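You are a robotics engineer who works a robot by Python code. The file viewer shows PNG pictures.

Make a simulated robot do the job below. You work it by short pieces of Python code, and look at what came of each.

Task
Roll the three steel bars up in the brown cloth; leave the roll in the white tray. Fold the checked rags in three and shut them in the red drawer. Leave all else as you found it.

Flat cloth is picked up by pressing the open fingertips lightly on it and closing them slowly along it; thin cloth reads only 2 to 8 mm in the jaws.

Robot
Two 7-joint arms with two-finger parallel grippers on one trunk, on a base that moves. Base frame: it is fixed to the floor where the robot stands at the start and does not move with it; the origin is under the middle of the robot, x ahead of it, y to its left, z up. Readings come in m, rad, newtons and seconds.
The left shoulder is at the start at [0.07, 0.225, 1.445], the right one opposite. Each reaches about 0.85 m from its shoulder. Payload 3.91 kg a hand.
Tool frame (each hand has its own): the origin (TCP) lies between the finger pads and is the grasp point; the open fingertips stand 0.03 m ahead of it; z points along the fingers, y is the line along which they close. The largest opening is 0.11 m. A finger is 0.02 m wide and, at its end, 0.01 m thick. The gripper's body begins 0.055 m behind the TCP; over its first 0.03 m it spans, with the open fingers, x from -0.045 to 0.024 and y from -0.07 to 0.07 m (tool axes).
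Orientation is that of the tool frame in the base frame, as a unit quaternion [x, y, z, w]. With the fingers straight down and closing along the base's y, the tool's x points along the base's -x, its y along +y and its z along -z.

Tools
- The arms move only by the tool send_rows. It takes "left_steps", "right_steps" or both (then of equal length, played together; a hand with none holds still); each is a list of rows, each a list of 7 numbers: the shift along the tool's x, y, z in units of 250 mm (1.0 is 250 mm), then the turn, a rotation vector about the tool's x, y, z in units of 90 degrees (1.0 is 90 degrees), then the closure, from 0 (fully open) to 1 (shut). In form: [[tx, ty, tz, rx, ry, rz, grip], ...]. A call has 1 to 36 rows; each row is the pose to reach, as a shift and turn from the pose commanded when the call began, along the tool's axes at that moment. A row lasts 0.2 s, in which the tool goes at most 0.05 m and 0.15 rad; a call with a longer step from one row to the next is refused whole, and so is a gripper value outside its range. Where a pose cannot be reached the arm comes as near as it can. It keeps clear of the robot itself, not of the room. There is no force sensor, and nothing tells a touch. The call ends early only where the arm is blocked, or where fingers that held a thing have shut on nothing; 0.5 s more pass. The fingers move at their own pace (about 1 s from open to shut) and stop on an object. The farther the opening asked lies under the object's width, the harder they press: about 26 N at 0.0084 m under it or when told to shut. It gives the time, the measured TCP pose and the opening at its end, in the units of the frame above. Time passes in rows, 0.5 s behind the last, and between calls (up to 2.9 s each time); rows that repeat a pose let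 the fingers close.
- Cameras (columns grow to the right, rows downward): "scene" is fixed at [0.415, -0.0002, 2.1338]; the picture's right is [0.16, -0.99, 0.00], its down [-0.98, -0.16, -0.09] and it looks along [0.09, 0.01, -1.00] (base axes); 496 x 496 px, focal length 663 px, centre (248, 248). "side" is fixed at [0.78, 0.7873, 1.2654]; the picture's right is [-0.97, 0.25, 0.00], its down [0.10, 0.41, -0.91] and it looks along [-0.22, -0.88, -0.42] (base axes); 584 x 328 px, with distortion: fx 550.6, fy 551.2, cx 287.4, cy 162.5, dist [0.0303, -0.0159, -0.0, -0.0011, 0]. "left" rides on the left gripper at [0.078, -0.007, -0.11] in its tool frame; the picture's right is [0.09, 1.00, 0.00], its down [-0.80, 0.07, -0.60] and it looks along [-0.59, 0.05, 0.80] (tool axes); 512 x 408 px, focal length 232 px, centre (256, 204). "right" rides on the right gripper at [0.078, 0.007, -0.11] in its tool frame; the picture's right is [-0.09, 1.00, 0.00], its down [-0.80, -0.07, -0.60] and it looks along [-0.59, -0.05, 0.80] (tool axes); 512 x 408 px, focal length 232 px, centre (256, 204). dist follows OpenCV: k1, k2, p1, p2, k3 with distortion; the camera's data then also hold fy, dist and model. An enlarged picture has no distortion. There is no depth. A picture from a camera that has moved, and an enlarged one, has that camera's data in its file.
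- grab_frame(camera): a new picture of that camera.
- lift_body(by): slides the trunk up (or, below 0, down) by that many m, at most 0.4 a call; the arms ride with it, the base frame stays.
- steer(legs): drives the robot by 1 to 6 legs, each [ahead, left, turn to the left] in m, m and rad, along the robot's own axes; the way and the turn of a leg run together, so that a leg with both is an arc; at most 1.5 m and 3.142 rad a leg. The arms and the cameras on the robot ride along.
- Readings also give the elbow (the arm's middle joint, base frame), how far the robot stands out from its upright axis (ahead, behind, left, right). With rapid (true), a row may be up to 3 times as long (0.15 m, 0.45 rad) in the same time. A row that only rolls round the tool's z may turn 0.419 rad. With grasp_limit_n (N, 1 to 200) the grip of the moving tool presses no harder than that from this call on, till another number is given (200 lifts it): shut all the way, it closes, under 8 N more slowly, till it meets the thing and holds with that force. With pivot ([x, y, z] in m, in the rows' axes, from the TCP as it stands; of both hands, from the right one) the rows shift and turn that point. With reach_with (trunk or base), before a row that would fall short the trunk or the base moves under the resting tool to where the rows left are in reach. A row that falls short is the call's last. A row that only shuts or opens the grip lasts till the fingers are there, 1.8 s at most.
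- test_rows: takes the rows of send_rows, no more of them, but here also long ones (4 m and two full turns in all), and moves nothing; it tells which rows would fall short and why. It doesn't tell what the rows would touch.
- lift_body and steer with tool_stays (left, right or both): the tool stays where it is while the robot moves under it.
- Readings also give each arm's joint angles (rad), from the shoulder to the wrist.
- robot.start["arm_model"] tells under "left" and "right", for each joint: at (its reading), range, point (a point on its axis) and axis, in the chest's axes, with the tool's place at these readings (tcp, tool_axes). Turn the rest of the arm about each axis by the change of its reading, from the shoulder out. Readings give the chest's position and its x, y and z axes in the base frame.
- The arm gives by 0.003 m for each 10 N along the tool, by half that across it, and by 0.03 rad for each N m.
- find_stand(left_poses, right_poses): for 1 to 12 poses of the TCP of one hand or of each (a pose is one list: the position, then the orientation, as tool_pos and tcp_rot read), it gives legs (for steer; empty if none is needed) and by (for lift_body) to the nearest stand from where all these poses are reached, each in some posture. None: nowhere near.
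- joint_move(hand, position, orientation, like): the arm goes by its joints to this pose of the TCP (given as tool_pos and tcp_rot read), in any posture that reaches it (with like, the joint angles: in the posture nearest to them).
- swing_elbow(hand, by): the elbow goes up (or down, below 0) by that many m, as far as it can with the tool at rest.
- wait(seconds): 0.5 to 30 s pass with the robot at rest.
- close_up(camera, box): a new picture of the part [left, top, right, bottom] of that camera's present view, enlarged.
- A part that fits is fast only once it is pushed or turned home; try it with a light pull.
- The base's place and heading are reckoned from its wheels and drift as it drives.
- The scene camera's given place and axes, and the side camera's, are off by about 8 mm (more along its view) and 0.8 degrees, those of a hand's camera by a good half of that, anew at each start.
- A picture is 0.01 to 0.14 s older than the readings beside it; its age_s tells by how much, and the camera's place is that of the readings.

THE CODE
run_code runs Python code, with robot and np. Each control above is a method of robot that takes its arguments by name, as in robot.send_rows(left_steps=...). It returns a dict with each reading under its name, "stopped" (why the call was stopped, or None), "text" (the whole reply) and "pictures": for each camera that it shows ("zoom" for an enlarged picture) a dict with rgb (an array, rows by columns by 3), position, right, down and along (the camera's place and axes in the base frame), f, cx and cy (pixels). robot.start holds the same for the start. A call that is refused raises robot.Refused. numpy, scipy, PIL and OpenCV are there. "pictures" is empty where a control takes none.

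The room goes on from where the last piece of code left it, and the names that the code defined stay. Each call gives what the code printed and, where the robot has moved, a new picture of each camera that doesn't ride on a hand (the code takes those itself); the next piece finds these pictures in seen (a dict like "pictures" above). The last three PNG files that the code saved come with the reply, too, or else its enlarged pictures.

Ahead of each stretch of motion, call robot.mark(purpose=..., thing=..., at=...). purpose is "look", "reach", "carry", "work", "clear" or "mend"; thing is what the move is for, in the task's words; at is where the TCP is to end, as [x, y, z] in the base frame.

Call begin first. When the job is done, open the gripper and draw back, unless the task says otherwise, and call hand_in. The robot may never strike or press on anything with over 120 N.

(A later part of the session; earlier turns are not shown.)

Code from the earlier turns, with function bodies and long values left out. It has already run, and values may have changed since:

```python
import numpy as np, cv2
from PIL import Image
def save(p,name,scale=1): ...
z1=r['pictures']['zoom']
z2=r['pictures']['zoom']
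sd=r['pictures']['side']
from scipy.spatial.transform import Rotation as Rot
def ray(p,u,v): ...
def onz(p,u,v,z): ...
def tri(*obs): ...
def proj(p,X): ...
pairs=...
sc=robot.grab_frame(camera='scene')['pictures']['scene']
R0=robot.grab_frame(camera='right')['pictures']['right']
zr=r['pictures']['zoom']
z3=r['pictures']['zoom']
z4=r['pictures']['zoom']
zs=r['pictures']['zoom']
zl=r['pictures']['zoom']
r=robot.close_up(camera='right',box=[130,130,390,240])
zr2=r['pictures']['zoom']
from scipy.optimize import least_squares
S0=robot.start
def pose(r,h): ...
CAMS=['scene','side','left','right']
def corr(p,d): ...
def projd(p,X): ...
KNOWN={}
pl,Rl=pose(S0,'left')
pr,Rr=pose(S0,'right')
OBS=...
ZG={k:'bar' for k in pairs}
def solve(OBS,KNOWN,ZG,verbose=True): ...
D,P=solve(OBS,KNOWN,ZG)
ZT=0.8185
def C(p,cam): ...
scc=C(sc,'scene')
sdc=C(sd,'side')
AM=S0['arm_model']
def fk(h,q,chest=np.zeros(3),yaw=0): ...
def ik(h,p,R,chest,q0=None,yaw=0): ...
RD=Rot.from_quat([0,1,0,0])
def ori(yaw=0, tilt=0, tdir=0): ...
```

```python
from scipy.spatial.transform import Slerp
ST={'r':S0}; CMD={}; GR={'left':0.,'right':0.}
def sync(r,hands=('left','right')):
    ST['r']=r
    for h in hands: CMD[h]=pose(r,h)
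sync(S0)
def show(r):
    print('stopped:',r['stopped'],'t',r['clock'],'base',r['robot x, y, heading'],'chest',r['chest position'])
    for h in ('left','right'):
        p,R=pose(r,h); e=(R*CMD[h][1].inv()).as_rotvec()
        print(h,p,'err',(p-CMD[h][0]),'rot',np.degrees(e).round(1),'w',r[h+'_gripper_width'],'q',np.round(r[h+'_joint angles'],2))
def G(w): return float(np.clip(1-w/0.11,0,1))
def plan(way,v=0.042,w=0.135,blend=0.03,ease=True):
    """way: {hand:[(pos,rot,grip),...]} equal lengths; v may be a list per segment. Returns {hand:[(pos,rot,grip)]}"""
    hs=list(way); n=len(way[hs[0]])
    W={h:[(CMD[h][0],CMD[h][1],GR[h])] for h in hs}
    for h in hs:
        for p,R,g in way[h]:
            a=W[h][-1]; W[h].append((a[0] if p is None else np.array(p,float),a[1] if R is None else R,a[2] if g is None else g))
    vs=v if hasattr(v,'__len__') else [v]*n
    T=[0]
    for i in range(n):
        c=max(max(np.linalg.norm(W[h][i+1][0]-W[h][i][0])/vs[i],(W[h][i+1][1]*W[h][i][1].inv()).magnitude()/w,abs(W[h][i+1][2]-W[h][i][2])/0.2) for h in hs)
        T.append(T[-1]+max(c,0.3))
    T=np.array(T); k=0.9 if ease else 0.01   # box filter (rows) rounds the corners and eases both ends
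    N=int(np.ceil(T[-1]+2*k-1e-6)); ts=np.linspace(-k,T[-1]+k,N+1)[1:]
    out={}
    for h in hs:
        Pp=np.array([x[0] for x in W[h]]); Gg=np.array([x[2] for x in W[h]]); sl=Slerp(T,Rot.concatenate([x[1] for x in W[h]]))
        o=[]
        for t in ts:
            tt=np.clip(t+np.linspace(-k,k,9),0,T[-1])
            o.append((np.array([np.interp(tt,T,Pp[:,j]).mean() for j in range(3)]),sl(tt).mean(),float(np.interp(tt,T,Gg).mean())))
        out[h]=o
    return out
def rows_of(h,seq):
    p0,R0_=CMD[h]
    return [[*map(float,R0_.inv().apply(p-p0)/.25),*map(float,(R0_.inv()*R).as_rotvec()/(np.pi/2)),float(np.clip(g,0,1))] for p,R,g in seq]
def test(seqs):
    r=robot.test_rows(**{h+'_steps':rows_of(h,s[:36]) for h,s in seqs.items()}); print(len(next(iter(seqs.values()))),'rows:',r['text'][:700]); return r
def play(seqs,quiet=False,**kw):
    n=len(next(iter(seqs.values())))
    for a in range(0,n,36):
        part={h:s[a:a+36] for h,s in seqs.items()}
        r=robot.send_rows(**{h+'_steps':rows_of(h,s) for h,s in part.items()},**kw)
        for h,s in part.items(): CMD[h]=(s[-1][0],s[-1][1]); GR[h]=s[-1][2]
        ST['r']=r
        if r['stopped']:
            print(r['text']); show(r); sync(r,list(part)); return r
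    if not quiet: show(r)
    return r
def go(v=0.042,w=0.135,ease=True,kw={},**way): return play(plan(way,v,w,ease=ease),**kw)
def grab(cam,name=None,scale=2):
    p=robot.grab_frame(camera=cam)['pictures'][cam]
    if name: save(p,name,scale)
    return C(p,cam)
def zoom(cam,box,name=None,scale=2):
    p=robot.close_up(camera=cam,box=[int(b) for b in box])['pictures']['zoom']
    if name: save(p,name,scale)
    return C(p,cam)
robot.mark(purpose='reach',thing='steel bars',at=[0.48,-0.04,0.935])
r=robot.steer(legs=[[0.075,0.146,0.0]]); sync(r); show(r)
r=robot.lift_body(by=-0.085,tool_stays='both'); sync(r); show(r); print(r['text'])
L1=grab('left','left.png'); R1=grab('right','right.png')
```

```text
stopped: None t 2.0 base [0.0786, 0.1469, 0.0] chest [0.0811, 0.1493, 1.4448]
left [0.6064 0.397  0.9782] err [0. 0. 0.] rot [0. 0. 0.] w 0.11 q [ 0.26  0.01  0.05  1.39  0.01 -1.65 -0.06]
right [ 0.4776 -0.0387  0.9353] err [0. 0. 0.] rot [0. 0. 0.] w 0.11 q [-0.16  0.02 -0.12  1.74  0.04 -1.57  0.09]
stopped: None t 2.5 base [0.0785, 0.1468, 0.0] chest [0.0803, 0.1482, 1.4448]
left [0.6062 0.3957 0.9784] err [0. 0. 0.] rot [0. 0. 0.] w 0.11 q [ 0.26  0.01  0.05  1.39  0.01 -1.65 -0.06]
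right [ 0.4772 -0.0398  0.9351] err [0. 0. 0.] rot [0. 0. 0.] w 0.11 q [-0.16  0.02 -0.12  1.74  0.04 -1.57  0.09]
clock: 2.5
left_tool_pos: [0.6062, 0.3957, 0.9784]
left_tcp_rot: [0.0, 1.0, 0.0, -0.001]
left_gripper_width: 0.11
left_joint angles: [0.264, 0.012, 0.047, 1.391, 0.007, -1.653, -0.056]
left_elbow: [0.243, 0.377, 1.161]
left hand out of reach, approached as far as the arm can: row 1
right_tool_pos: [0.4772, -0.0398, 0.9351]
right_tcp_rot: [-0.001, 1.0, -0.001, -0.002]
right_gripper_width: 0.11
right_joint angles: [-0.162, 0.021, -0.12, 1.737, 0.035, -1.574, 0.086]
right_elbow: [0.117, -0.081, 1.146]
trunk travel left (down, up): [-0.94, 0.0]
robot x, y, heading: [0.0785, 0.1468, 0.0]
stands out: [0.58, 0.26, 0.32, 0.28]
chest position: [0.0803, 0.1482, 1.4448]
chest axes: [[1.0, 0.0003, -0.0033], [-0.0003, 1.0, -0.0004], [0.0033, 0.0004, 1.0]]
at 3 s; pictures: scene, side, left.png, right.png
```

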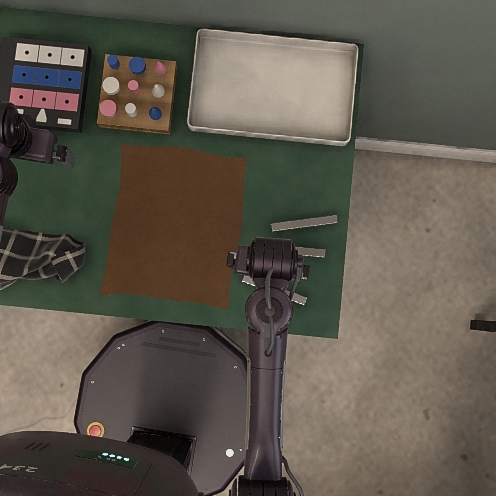

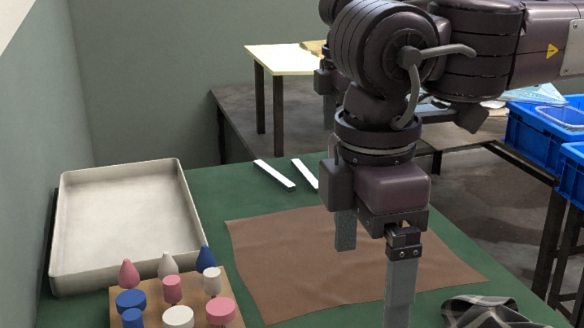

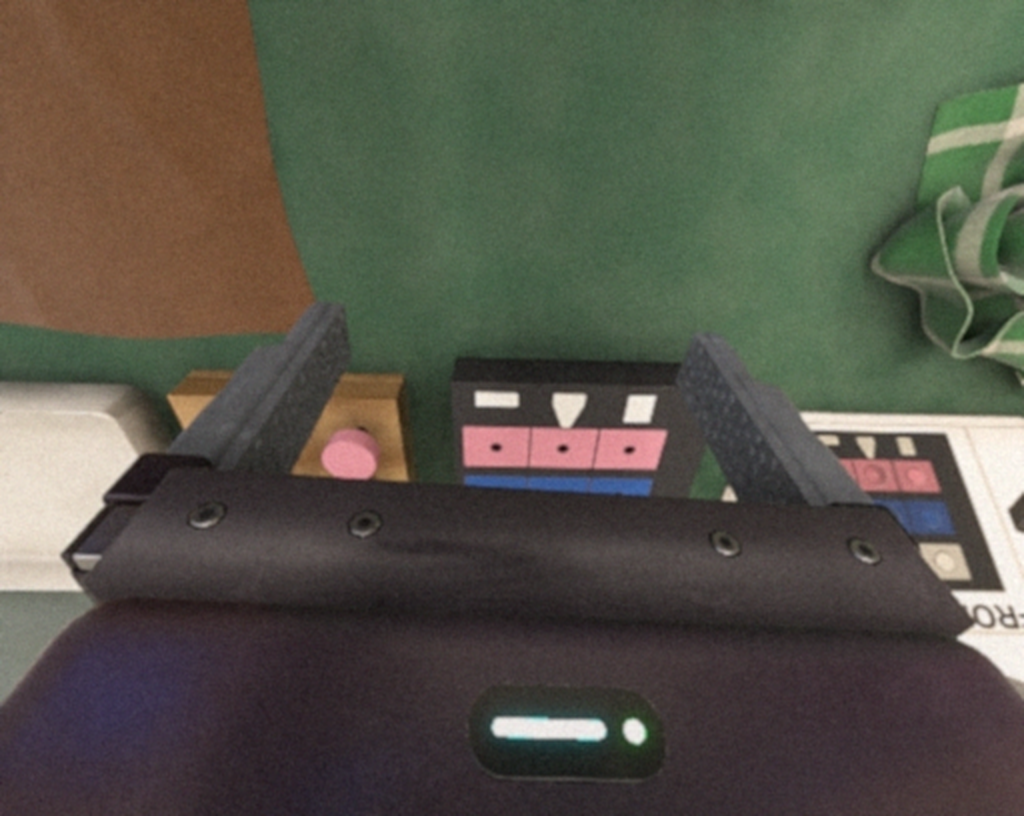

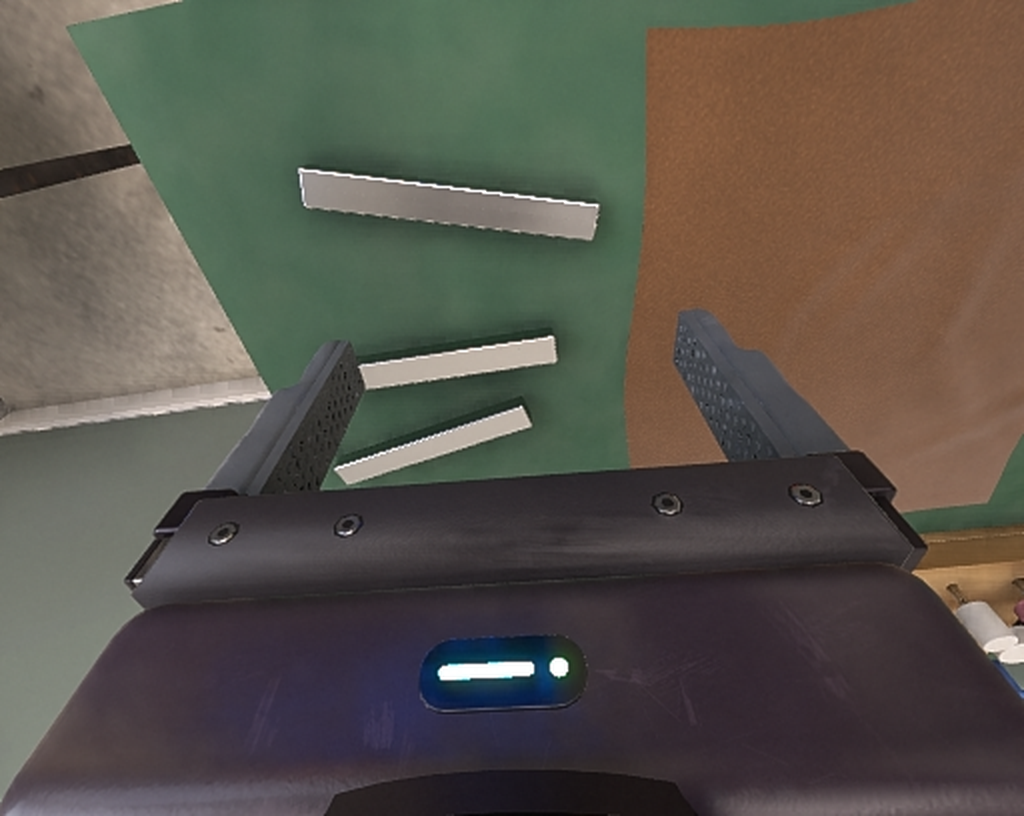

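```python
zb=zoom('right',[140,70,320,250],'a.png',2)
im=Image.fromarray(zb['rgb']).resize((1024,816),Image.LANCZOS)
from PIL import ImageDraw
d=ImageDraw.Draw(im)
for k in pairs:
    u,v=projd(zb,P[k])*2; d.ellipse([u-3,v-3,u+3,v+3],outline='red'); print(k,round(u),round(v))
im.save('a.png')
```

```text
A1 670 644
A2 650 601
A3 222 742
A4 252 776
B1 727 498
B2 719 442
B3 185 522
B4 210 572
C1 808 220
C2 822 142
C3 138 58
C4 152 146
at 3 s; pictures: a.png
```

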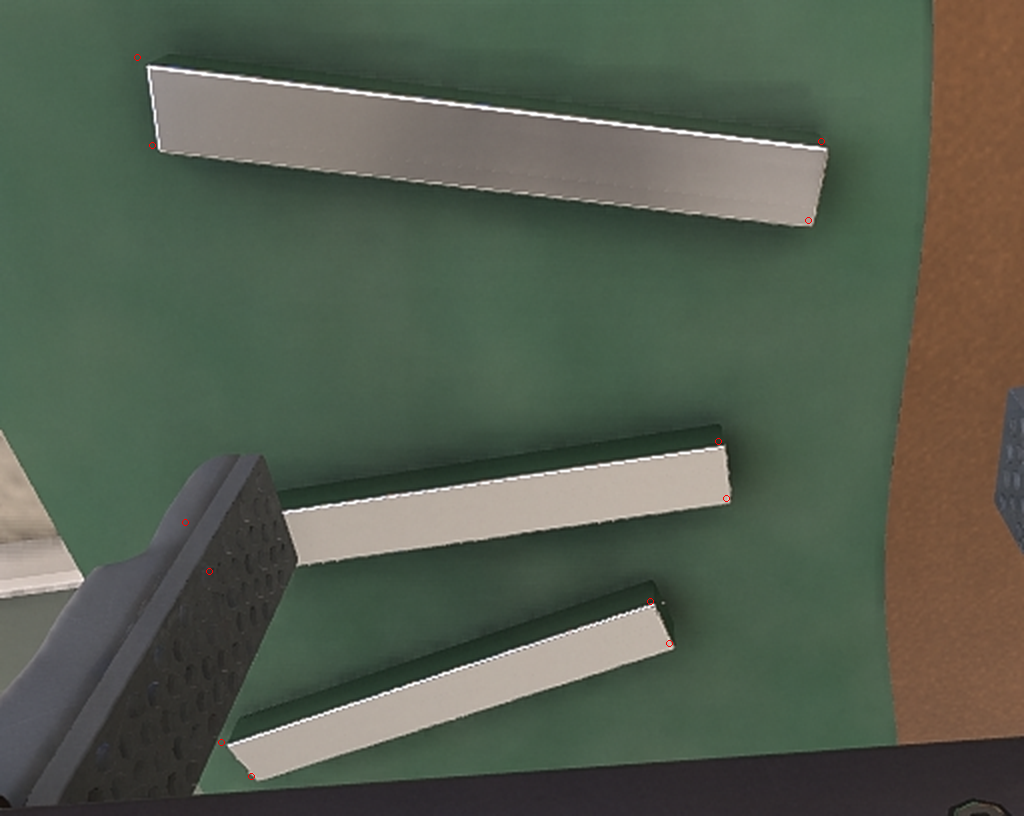

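```python
ZB=ZT+0.0105
def barfrom(p,pts,z=ZB):
    X=np.array([onz(p,u/2,v/2,z) for u,v in pts]); c=X.mean(0); dv=(X[0]+X[1]-X[2]-X[3])/2
    return c,np.degrees(np.arctan2(-dv[0],dv[1])),np.linalg.norm(dv)
bA=barfrom(zb,[(675,648),(655,604),(228,745),(257,780)]); bC=barfrom(zb,[(813,226),(828,149),(147,66),(160,151)])
print(bA,bC)
off=(bA[0]+bC[0])/2-np.mean([P[k] for k in pairs if k[0] in 'AC'],0); print(off)
bB=(np.mean([P['B%d'%i] for i in (1,2,3,4)],0)+off,4.2); print(bB)
OFF=off*[1,1,0]
def hd(a): return np.array([np.cos(np.radians(a)),np.sin(np.radians(a)),0])
def at(p,z): return np.array([p[0],p[1],z])
robot.mark(purpose='reach',thing='steel bar',at=list(at(bA[0],ZT+0.032)))
s=plan({'right':[(at(bA[0],0.895),ori(90+bA[1]),G(0.04))]},w=0.14); test(s)
r=play(s)
Ra=grab('right','right.png')
```

```text
(array([ 0.582 , -0.1015,  0.829 ]), np.float64(16.96960923179977), np.float64(0.12953109361413687)) (array([ 0.4444, -0.0642,  0.829 ]), np.float64(-11.669809163158432), np.float64(0.12874734013298064))
[ 0.0014  0.0011 -0.0003]
(array([ 0.5249, -0.0862,  0.829 ]), 4.2)
16 rows: every row is in reach
stopped: None t 6.9 base [0.0785, 0.1468, 0.0] chest [0.081, 0.1474, 1.4448]
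left [0.6059 0.3953 0.9788] err [-0.0003 -0.0004  0.0004] rot [0. 0. 0.] w 0.11 q [ 0.26  0.01  0.05  1.4   0.01 -1.66 -0.06]
right [ 0.5805 -0.1013  0.8955] err [-0.0015  0.0002  0.0005] rot [ 0.1  0.1 -0.1] w 0.0411 q [ 0.28  0.17 -0.    1.14 -0.83 -1.34 -1.09]
at 7 s; pictures: scene, side, right.png
```

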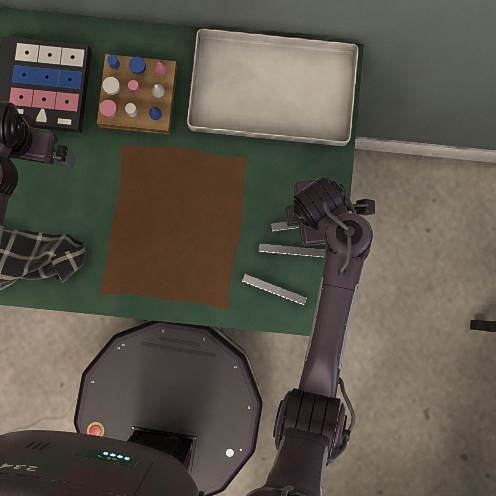

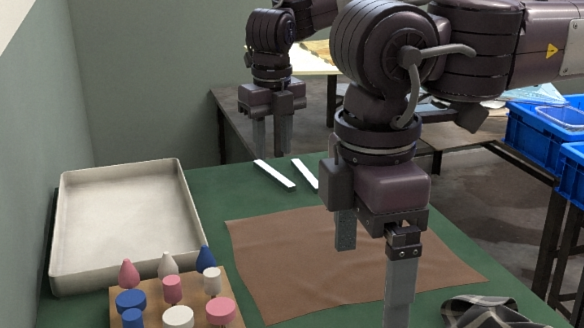

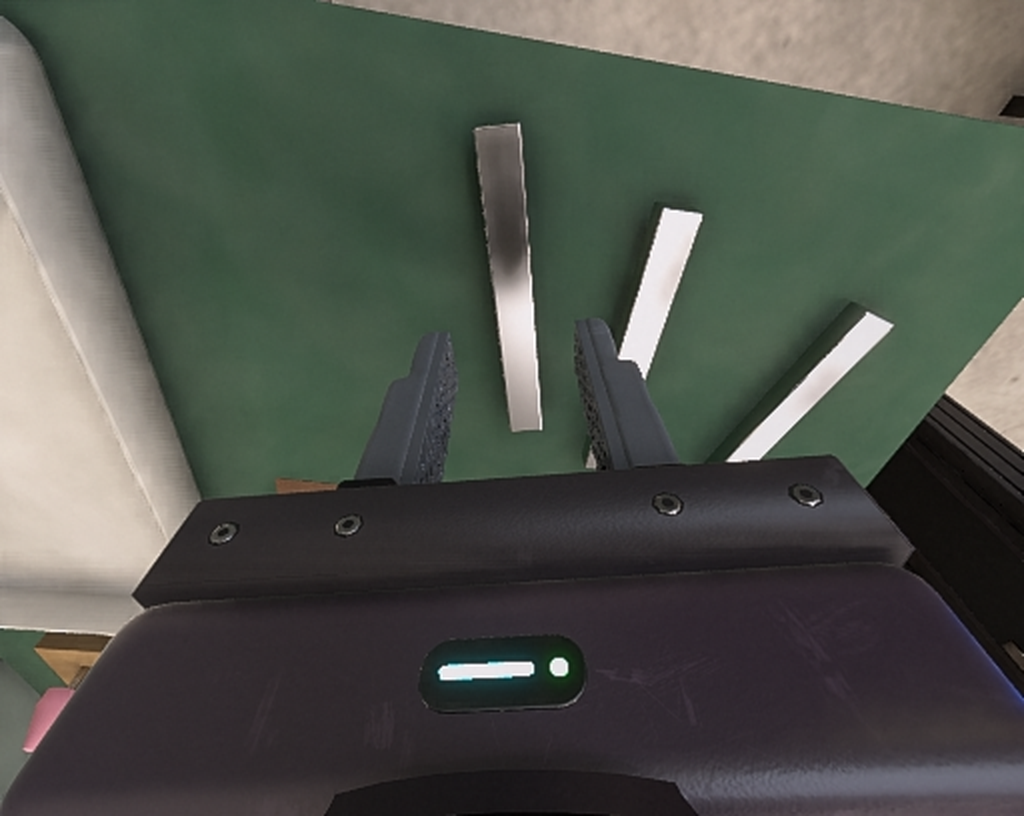

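```python
for a,b in [((675,648),(511,432)),((655,604),(542,429)),((228,745),(520,124)),((257,780),(474,128))]:
    print(tri((zb,a[0]/2,a[1]/2),(Ra,b[0]/2,b[1]/2)))
for a,b in [((147,66),(893,324)),((160,151),(868,311))]:
    print(tri((zb,a[0]/2,a[1]/2),(Ra,b[0]/2,b[1]/2)))
print(barfrom(Ra,[(511,432),(542,429),(520,124),(474,128)]))
print(onz(Ra,702/2,213/2,ZB),onz(Ra,664/2,208/2,ZB))
```

```text
(array([ 0.5684, -0.0377,  0.8313]), [0.0003, 0.0003])
(array([ 0.554 , -0.0419,  0.8308]), [0.0005, 0.0005])
(array([ 0.5911, -0.1642,  0.8316]), [0.0004, 0.0004])
(array([ 0.6054, -0.1602,  0.8315]), [0.0003, 0.0003])
(array([ 0.4238, -0.1255,  0.8304]), [0.0002, 0.0002])
(array([ 0.4382, -0.1284,  0.8306]), [0.0005, 0.0005])
(array([ 0.5793, -0.1004,  0.829 ]), np.float64(16.880341647067624), np.float64(0.12918834085897818))
[ 0.5204 -0.1504  0.829 ] [ 0.5346 -0.1493  0.829 ]
at 7 s; pictures: none, as the robot has not moved
```

```python
def grip(n=1,kw={},**g):
    seq={h:[(CMD[h][0],CMD[h][1],x)]*n for h,x in g.items()}
    return play(seq,**kw)
cA=np.array([0.580,-0.1008,0]); cB=np.array([0.5235,-0.0856,0]); ZG_=0.852
robot.mark(purpose='reach',thing='steel bar',at=list(at(cA,ZG_)))
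s=plan({'right':[(at(cA,ZG_),None,None)]},v=0.025); s['right'].append((s['right'][-1][0],s['right'][-1][1],1.0))
r=play(s)
if 0.011<r['right_gripper_width']<0.018:
    t=cB+hd(4.2)*0.032
    robot.mark(purpose='carry',thing='steel bar',at=list(at(t,ZG_)))
    s=plan({'right':[(at(cA,ZG_+0.012),None,None),(at(t,ZG_+0.012),ori(94.2),None),(at(t,ZG_+0.0005),None,None)]},v=[.015,.03,.012])
    r=play(s)
Ra=grab('right','right.png')
```

```text
stopped: None t 8.9 base [0.0785, 0.1468, 0.0] chest [0.0812, 0.1474, 1.4448]
left [0.606  0.3952 0.9788] err [-0.0002 -0.0005  0.0004] rot [0. 0. 0.] w 0.11 q [ 0.26  0.01  0.05  1.4   0.01 -1.66 -0.06]
right [ 0.5789 -0.1002  0.8524] err [-0.0011  0.0006  0.0004] rot [-0.   0.2 -0.1] w 0.0156 q [ 0.32  0.22 -0.13  0.98 -0.7  -1.18 -1.13]
stopped: None t 10.4 base [0.0785, 0.1468, 0.0] chest [0.0813, 0.1472, 1.4448]
left [0.6062 0.3951 0.9787] err [ 0.     -0.0006  0.0003] rot [0. 0. 0.] w 0.11 q [ 0.26  0.01  0.05  1.4   0.01 -1.66 -0.06]
right [ 0.5546 -0.0829  0.8534] err [-0.0008  0.0004  0.0009] rot [0.2 0.1 0.1] w 0.0155 q [ 0.2   0.18 -0.1   1.13 -0.65 -1.25 -0.96]
at 10 s; pictures: scene, side, right.png
```

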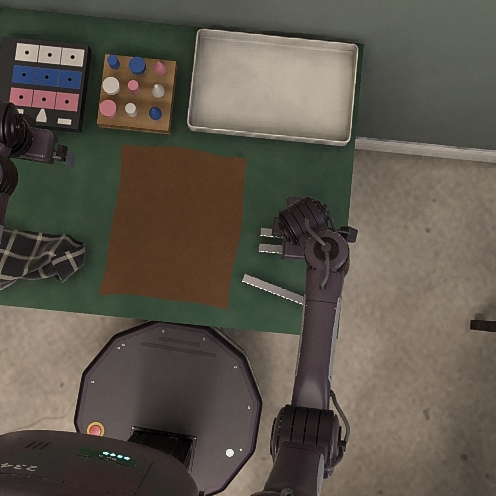

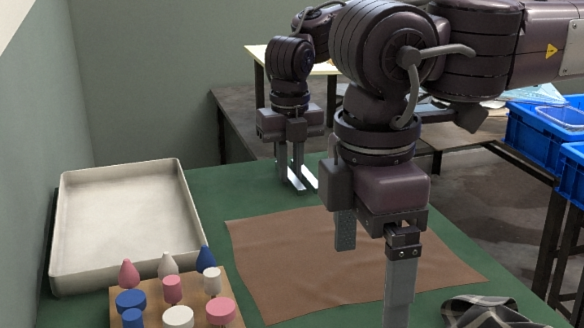

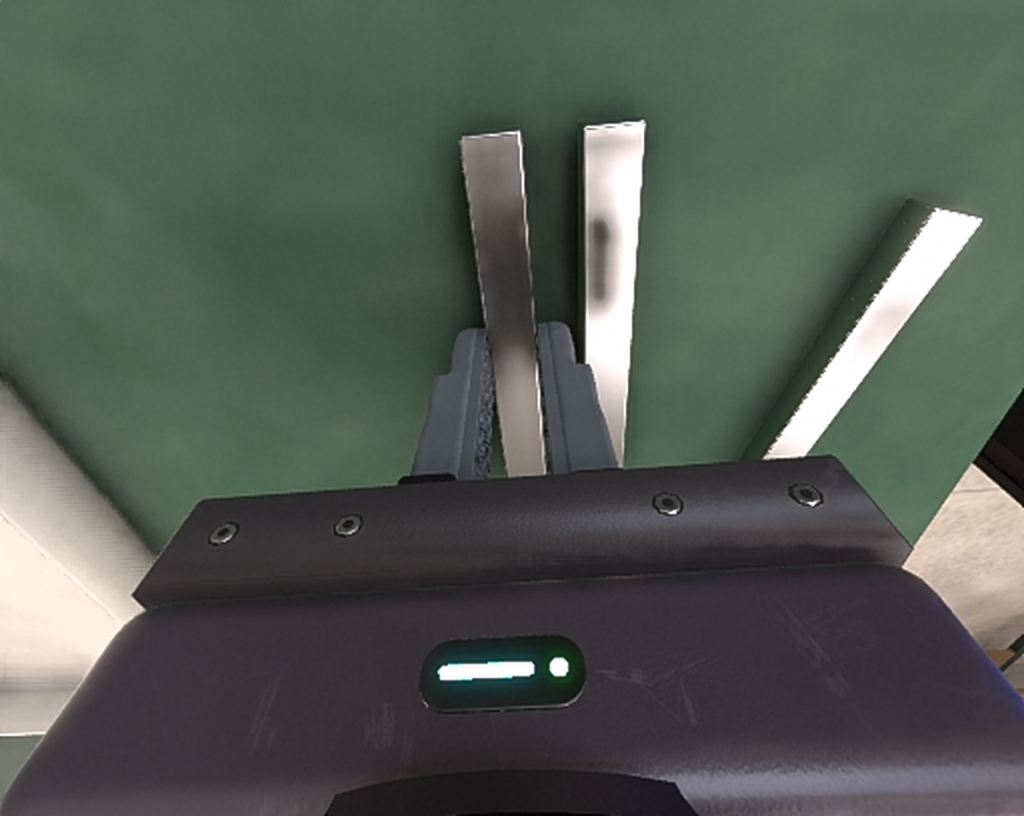

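```python
t=cB+hd(4.2)*0.032; m=cB+hd(4.2)*0.016
robot.mark(purpose='reach',thing='steel bars',at=list(at(m,ZG_)))
p0,R0_=CMD['right']
s0=[(p0,R0_,G(0.023))]; GR['right']=G(0.023)
s=plan({'right':[(at(t,ZG_+0.016),None,None),(at(m,ZG_+0.017),None,G(0.068))]},v=[.012,.008])
s['right']=s0+s['right']
r=play(s)
if r['right_gripper_width']>0.062:
    s=plan({'right':[(at(m,ZG_-0.001),None,None)]},v=.012); s['right'].append((*s['right'][-1][:2],1.0))
    r=play(s)
Ra=grab('right','right.png')
sc1=zoom('scene',[80,130,280,330],'z3.png')
```

```text
stopped: None t 12.5 base [0.0785, 0.1468, 0.0] chest [0.0806, 0.1475, 1.4448]
left [0.6058 0.3953 0.9787] err [-0.0004 -0.0004  0.0003] rot [0. 0. 0.] w 0.11 q [ 0.26  0.01  0.05  1.4   0.01 -1.65 -0.06]
right [ 0.5381 -0.0838  0.8702] err [-0.0014  0.0006  0.0012] rot [0.2 0.3 0.1] w 0.0678 q [ 0.13  0.16 -0.04  1.25 -0.71 -1.32 -0.93]
stopped: None t 18.7 base [0.0785, 0.1468, 0.0] chest [0.0808, 0.1476, 1.4448]
left [0.6059 0.3954 0.9787] err [-0.0003 -0.0003  0.0003] rot [0. 0. 0.] w 0.11 q [ 0.26  0.01  0.05  1.4   0.01 -1.66 -0.06]
right [ 0.5383 -0.0838  0.8517] err [-0.0012  0.0006  0.0007] rot [-0.   0.2  0.3] w 0.0315 q [ 0.15  0.18 -0.09  1.18 -0.66 -1.25 -0.94]
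at 20 s; pictures: scene, side, right.png, z3.png
```

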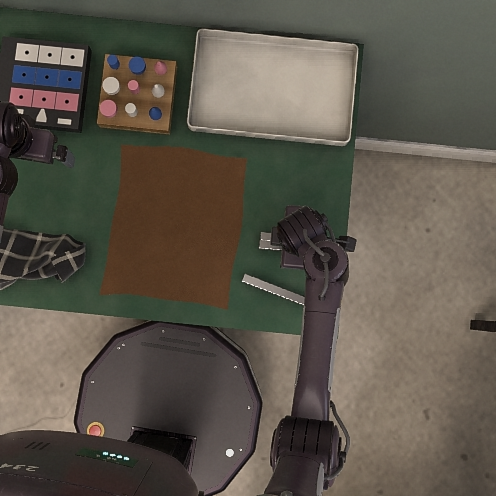

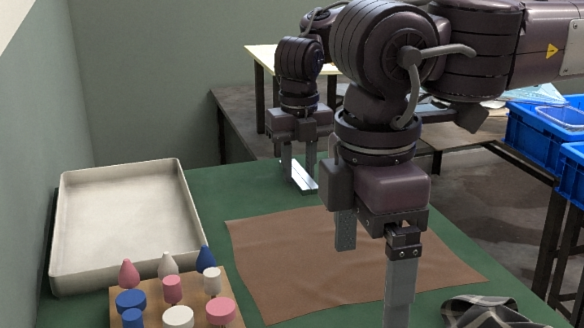

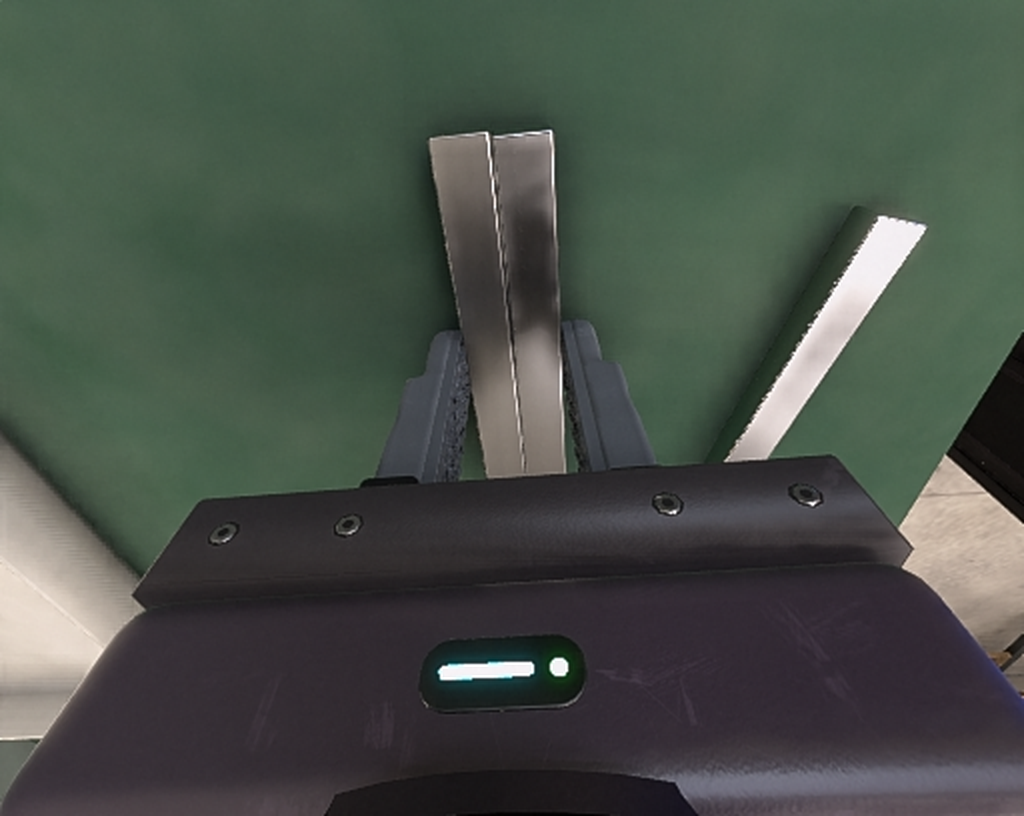

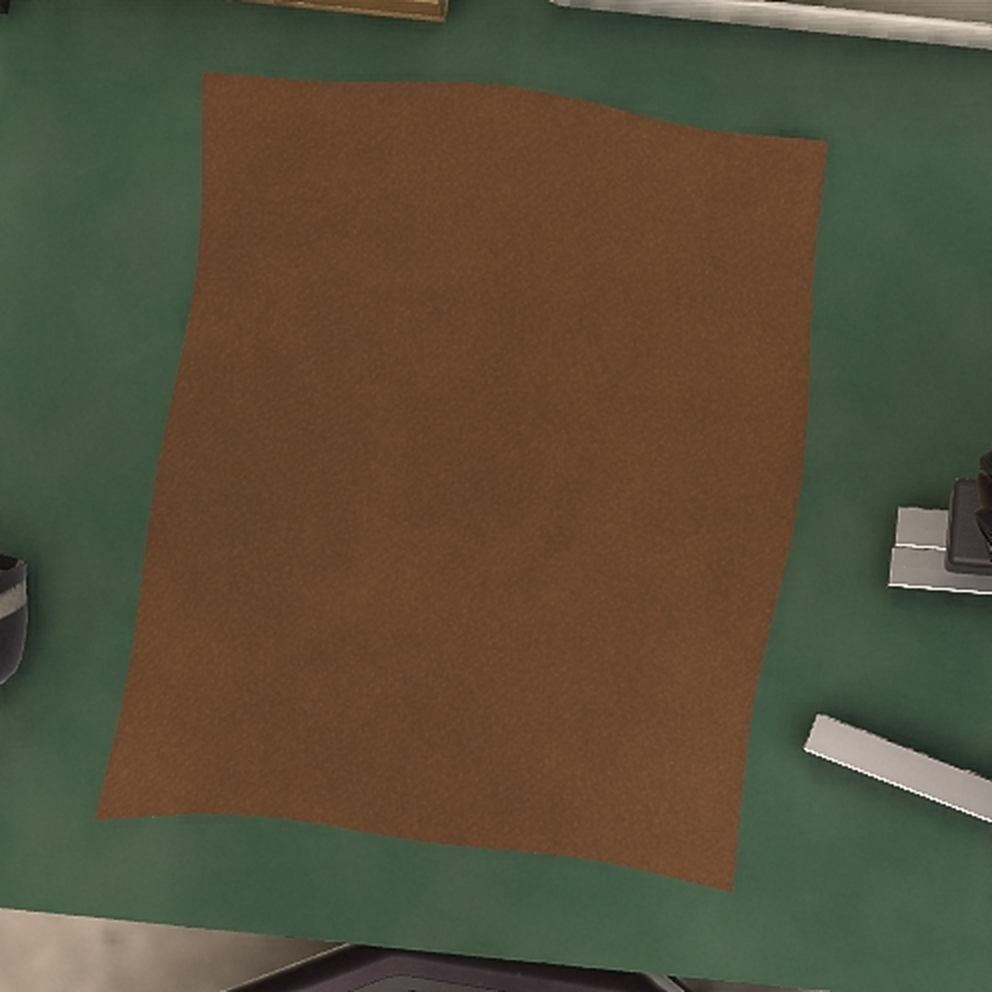

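```python
e=[onz(sc1,u/2,v/2,ZT+.001) for u,v in [(97,818),(240,814),(420,841),(580,857),(734,890),(130,650),(756,700),(204,72),(480,83),(700,130),(828,142)]]
for x in e: print(x)
HC=2.7
mid=(e[5]+e[6])/2; em=e[2]
PK=mid+hd(HC)*(0.0775-(mid-em)@hd(HC)); print('pack',PK)
robot.mark(purpose='carry',thing='steel bars',at=list(at(PK,0.854)))
s=plan({'right':[(at(m,0.885),None,None),(at(PK,0.885),ori(90+HC),None),(at(PK,0.854),None,None)]},v=[.025,.042,.015]); test(s)
r=play(s)
Ra=grab('right','right.png')
```

```text
[0.3769 0.2696 0.8195]
[0.3875 0.2144 0.8195]
[0.3885 0.1428 0.8195]
[0.3925 0.0796 0.8195]
[0.3896 0.0176 0.8195]
[0.4441 0.2686 0.8195]
[0.4648 0.0214 0.8195]
[0.6771 0.2807 0.8195]
[0.6909 0.1711 0.8195]
[0.6866 0.0809 0.8195]
[0.6902 0.0296 0.8195]
pack [0.466  0.1455 0.8195]
11 rows: every row is in reach
stopped: None t 22.4 base [0.0785, 0.1468, 0.0] chest [0.0809, 0.1487, 1.4448]
left [0.6062 0.3963 0.9786] err [0.     0.0006 0.0002] rot [0. 0. 0.] w 0.11 q [ 0.26  0.01  0.05  1.4   0.01 -1.66 -0.06]
right [0.4648 0.1466 0.8538] err [-0.0012  0.0011 -0.0002] rot [-0.   0.2  0.1] w 0.0315 q [ 0.13  0.03 -0.65  1.25 -0.41 -1.31 -0.58]
at 23 s; pictures: scene, side, right.png
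```

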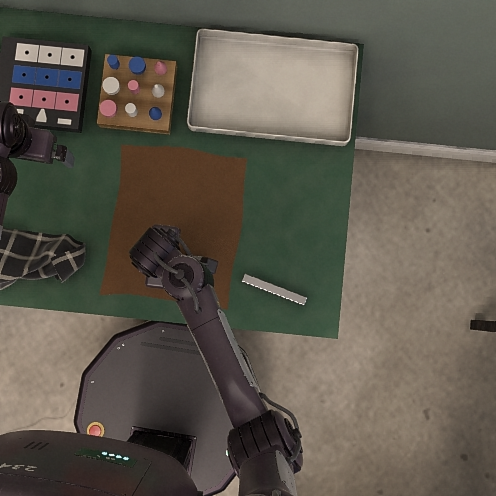

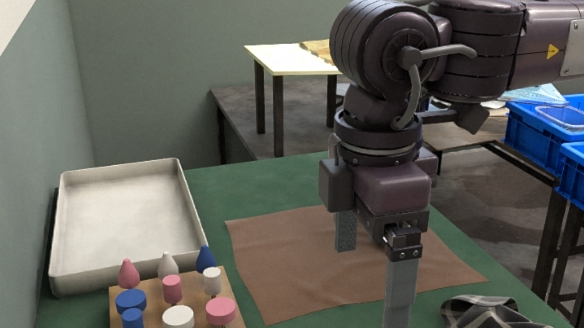

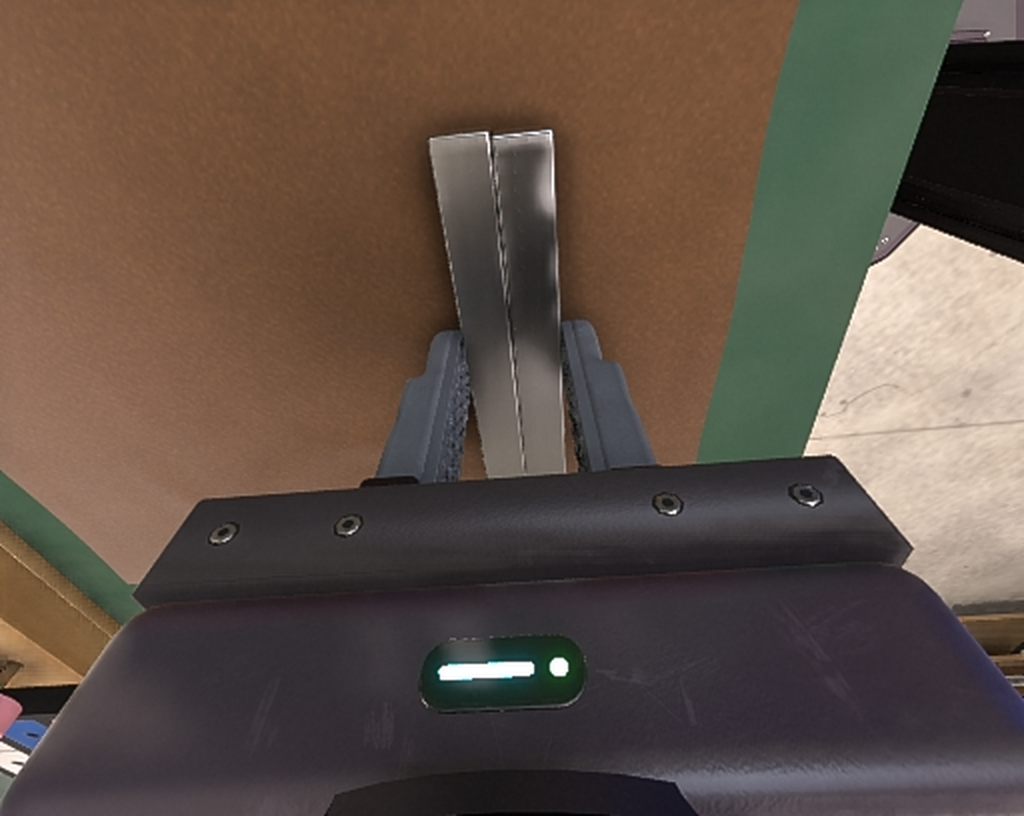

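```python
cC=np.array([0.444,-0.0648,0])
robot.mark(purpose='reach',thing='steel bar',at=list(at(cC,ZG_)))
p0,R0_=CMD['right']; s0=[(p0,R0_,G(0.043))]; GR['right']=G(0.043)
s=plan({'right':[(at(PK,0.885),None,None),(at(cC,0.882),ori(90-11.7),G(0.04)),(at(cC,0.851),None,None)]},v=[.025,.042,.02])
s['right']=s0+s['right']+[(*s['right'][-1][:2],1.0)]
r=play(s)
if 0.011<r['right_gripper_width']<0.018:
    robot.mark(purpose='carry',thing='steel bar',at=list(at(PK,0.864)))
    s=plan({'right':[(at(cC,0.888),None,None),(at(PK,0.888),ori(90+HC),None),(at(PK,0.8645),None,None)]},v=[.025,.042,.012])
    r=play(s)
Ra=grab('right','right.png')
```

```text
stopped: None t 26.6 base [0.0785, 0.1468, 0.0] chest [0.0799, 0.1475, 1.4446]
left [0.606  0.3955 0.9788] err [-0.0002 -0.0002  0.0004] rot [0. 0. 0.] w 0.11 q [ 0.26  0.01  0.05  1.39  0.01 -1.65 -0.06]
right [ 0.4427 -0.0644  0.8522] err [-0.0013  0.0004  0.0012] rot [0.3 0.1 0.1] w 0.0156 q [-0.19  0.16 -0.07  1.53 -0.54 -1.29 -0.74]
stopped: None t 30.0 base [0.0785, 0.1468, 0.0] chest [0.0806, 0.1486, 1.4446]
left [0.6061 0.3962 0.9786] err [-0.0001  0.0005  0.0002] rot [-0.1  0.   0. ] w 0.11 q [ 0.26  0.01  0.05  1.39  0.01 -1.66 -0.06]
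right [0.4646 0.1461 0.8658] err [-0.0014  0.0006  0.0013] rot [ 0.2 -0.1  0.1] w 0.0155 q [ 0.11  0.03 -0.63  1.3  -0.41 -1.35 -0.6 ]
at 30 s; pictures: scene, side, right.png
```

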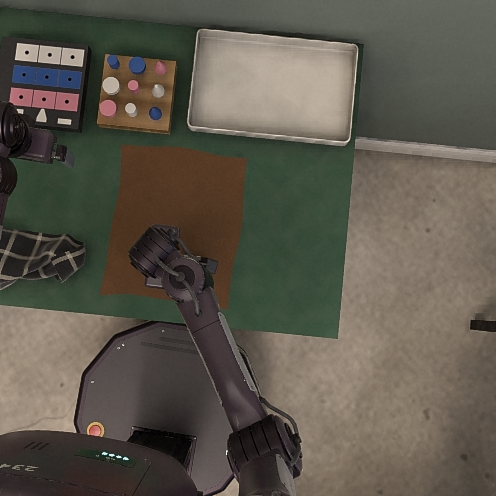

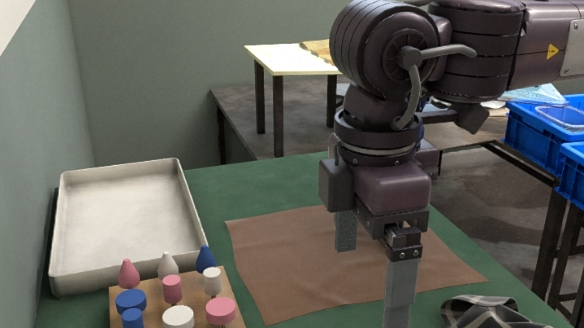

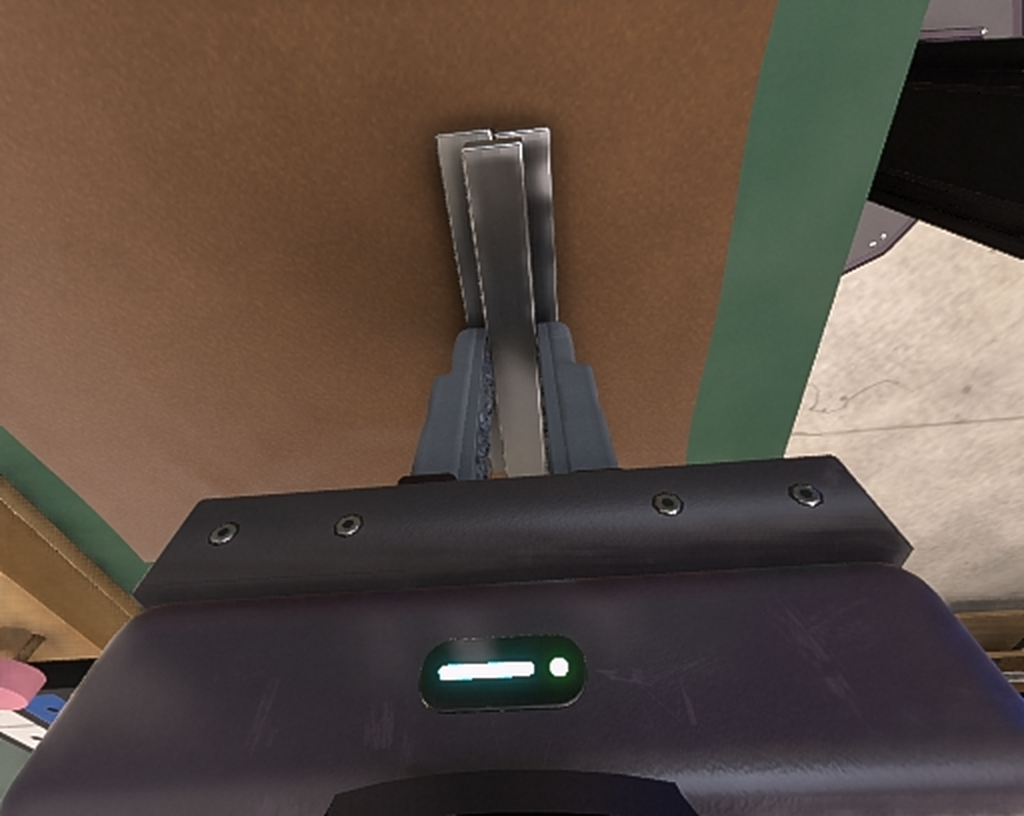

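```python
PK=np.array([0.4648,0.1463,0.])
ux=hd(HC); uy=hd(HC+90); uz=np.array([0,0,1.])
def cp(a,b,z): return PK+ux*a+uy*b+uz*z
for x in e[:5]: print((x-PK)@ux,(x-PK)@uy)
robot.mark(purpose='reach',thing='brown cloth',at=list(cp(-0.074,-0.091,0.868)))
p0,R0_=CMD['right']
pre=[(at(p0,0.863),R0_,1.0),(at(p0,0.863),R0_,G(0.032))]
r=play({'right':pre},quiet=True); print(r['right_gripper_width'])
s=plan({'right':[(at(p0,0.895),None,None),(cp(-0.074,-0.091,0.885),ori(HC),None),(cp(-0.074,-0.091,0.866),None,None)],
        'left':[(CMD['left'][0]+[-0.02,-0.01,0],None,None),(cp(-0.076,0.091,0.895),ori(HC),G(0.032)),(cp(-0.076,0.091,0.866),None,None)]},v=[.025,.042,.02],w=0.14)
t_=test(s)
if 'every row' in t_['text']: r=play(s)
La=grab('left','left.png');Ra=grab('right','right.png')
```

```text
-0.08204088962835496 0.12728509858841178
-0.07400136321822702 0.07170326620681672
-0.07635612224057316 7.383494000916138e-05
-0.07533279097904656 -0.06321590872080282
-0.08120375215756662 -0.12496704880849696
0.0315
16 rows: every row is in reach
stopped: None t 35.4 base [0.0785, 0.1468, 0.0] chest [0.078, 0.1479, 1.4445]
left [0.3841 0.2335 0.8671] err [-0.0005 -0.0001  0.0011] rot [ 0.1  0.  -0.1] w 0.0332 q [-0.25  0.18 -0.51  1.67 -0.13 -1.36  0.71]
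right [0.3941 0.0516 0.8671] err [-0.0011 -0.0003  0.0011] rot [0. 0. 0.] w 0.0315 q [-0.28  0.09 -0.47  1.66  0.24 -1.35  0.2 ]
at 35 s; pictures: scene, side, left.png, right.png
```

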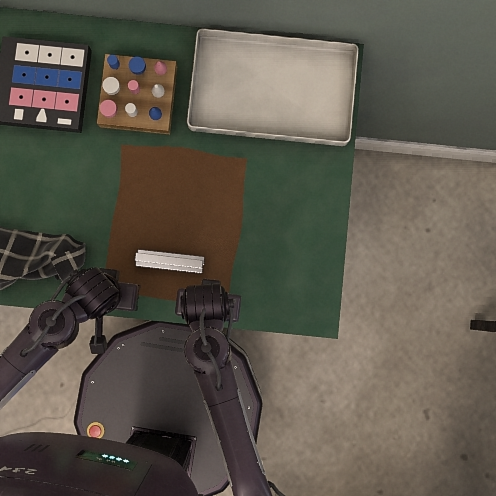

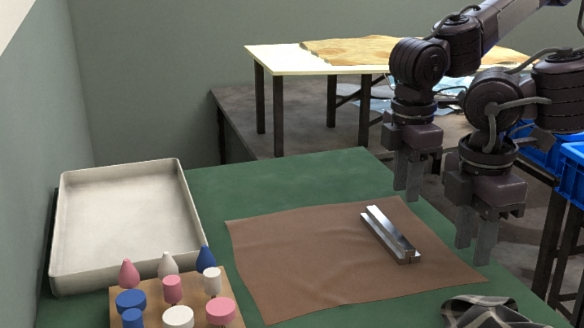

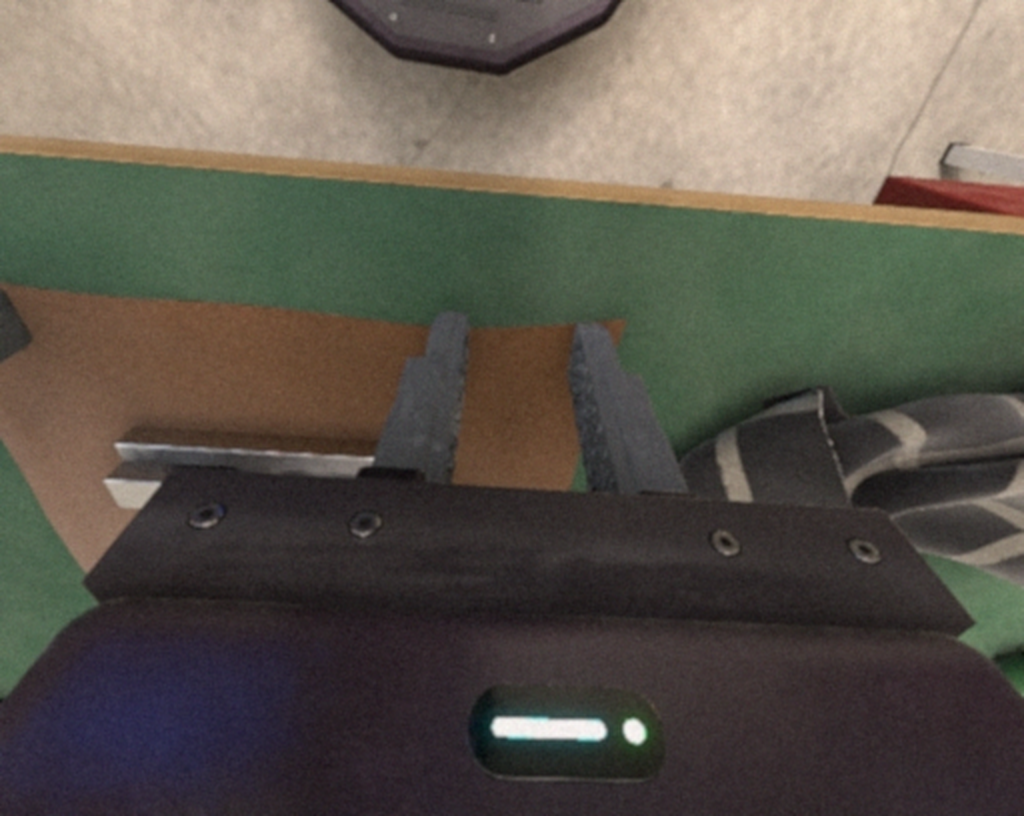

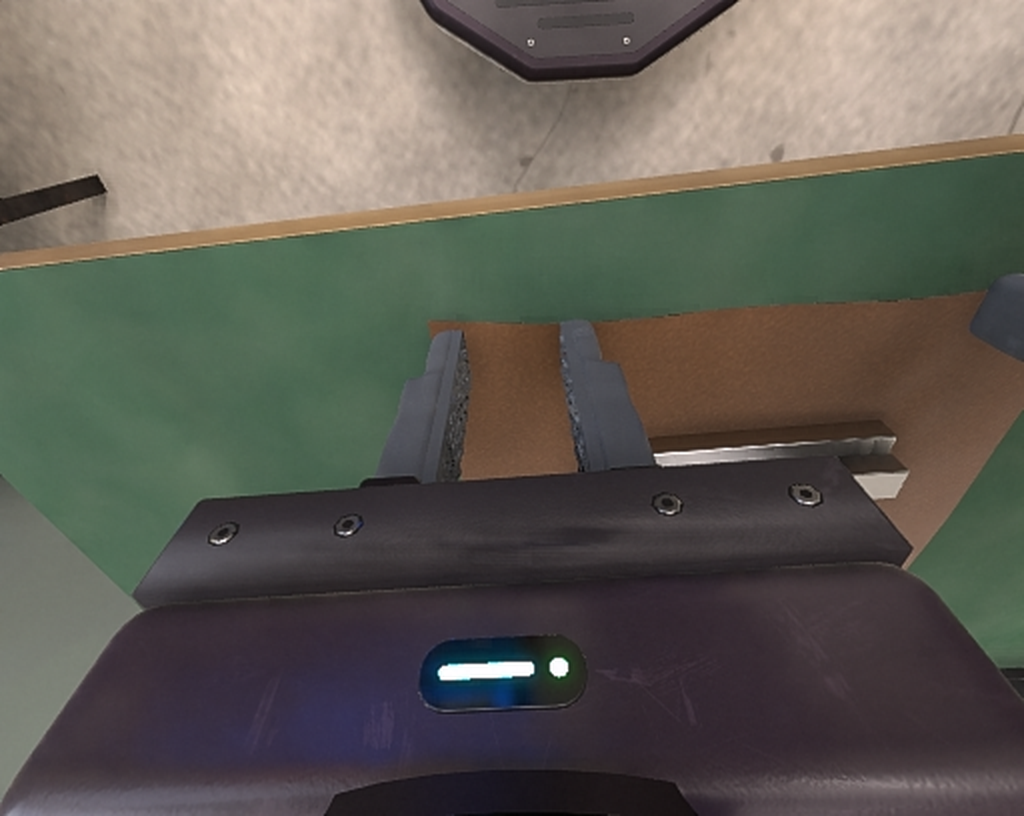

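```python
def loc(x): x=np.array(x)-at(PK,0); return np.array([x@ux,x@uy,x[2]])
for nm,p,pts in [('L',La,[(627,320),(520,328),(400,322),(200,302)]),('R',Ra,[(429,321),(520,324),(640,317),(850,303)])]:
    for u,v in pts: print(nm,loc(onz(p,u/2,v/2,ZT+.001)))
print(tri((La,627/2,320/2),(sd and C(sd,'side'),977/2,562/2)))
print('bar ends',tri((La,114/2,444/2),(Ra,660/2,452/2)))
for h in ('left','right'): print(h,loc(pose(ST['r'],h)[0]))
print('floor pts',tri((La,420/2,146/2),(Ra,778/2,153/2)))
```

```text
L [-0.0805  0.1291  0.8195]
L [-0.0741  0.0915  0.8195]
L [-0.0728  0.0487  0.8195]
L [-0.0745 -0.0198  0.8195]
R [-0.0813 -0.1225  0.8195]
R [-0.0769 -0.0889  0.8195]
R [-0.0756 -0.0445  0.8195]
R [-0.0742  0.031   0.8195]
(array([0.3783, 0.2709, 0.8202]), [0.0004, 0.0004])
bar ends (array([0.4298, 0.1028, 0.8524]), [0.0007, 0.0007])
left [-0.0765  0.0909  0.8671]
right [-0.0751 -0.0913  0.8671]
floor pts (array([0.3513, 0.1824, 0.7215]), [0.0033, 0.0033])
at 35 s; pictures: none, as the robot has not moved
```

```python
robot.mark(purpose='reach',thing='brown cloth',at=list(cp(-0.071,-0.090,0.847)))
r=go(v=[.012,.004],right=[(cp(-0.071,-0.090,0.854),None,None),(cp(-0.071,-0.090,0.8465),None,None)],left=[(cp(-0.0685,0.092,0.854),None,None),(cp(-0.0685,0.092,0.8465),None,None)])
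La=grab('left','left.png');Ra=grab('right','right.png')
```

```text
stopped: None t 37.0 base [0.0785, 0.1468, 0.0] chest [0.076, 0.1478, 1.4446]
left [0.391  0.2348 0.8512] err [-0.001  -0.0002  0.0047] rot [ 0.   0.  -0.1] w 0.0315 q [-0.22  0.16 -0.5   1.59 -0.13 -1.32  0.7 ]
right [0.3973 0.0533 0.8506] err [-0.0008  0.0002  0.0041] rot [-0.1 -0.1  0. ] w 0.0315 q [-0.26  0.07 -0.46  1.58  0.22 -1.31  0.2 ]
at 37 s; pictures: scene, side, left.png, right.png
```

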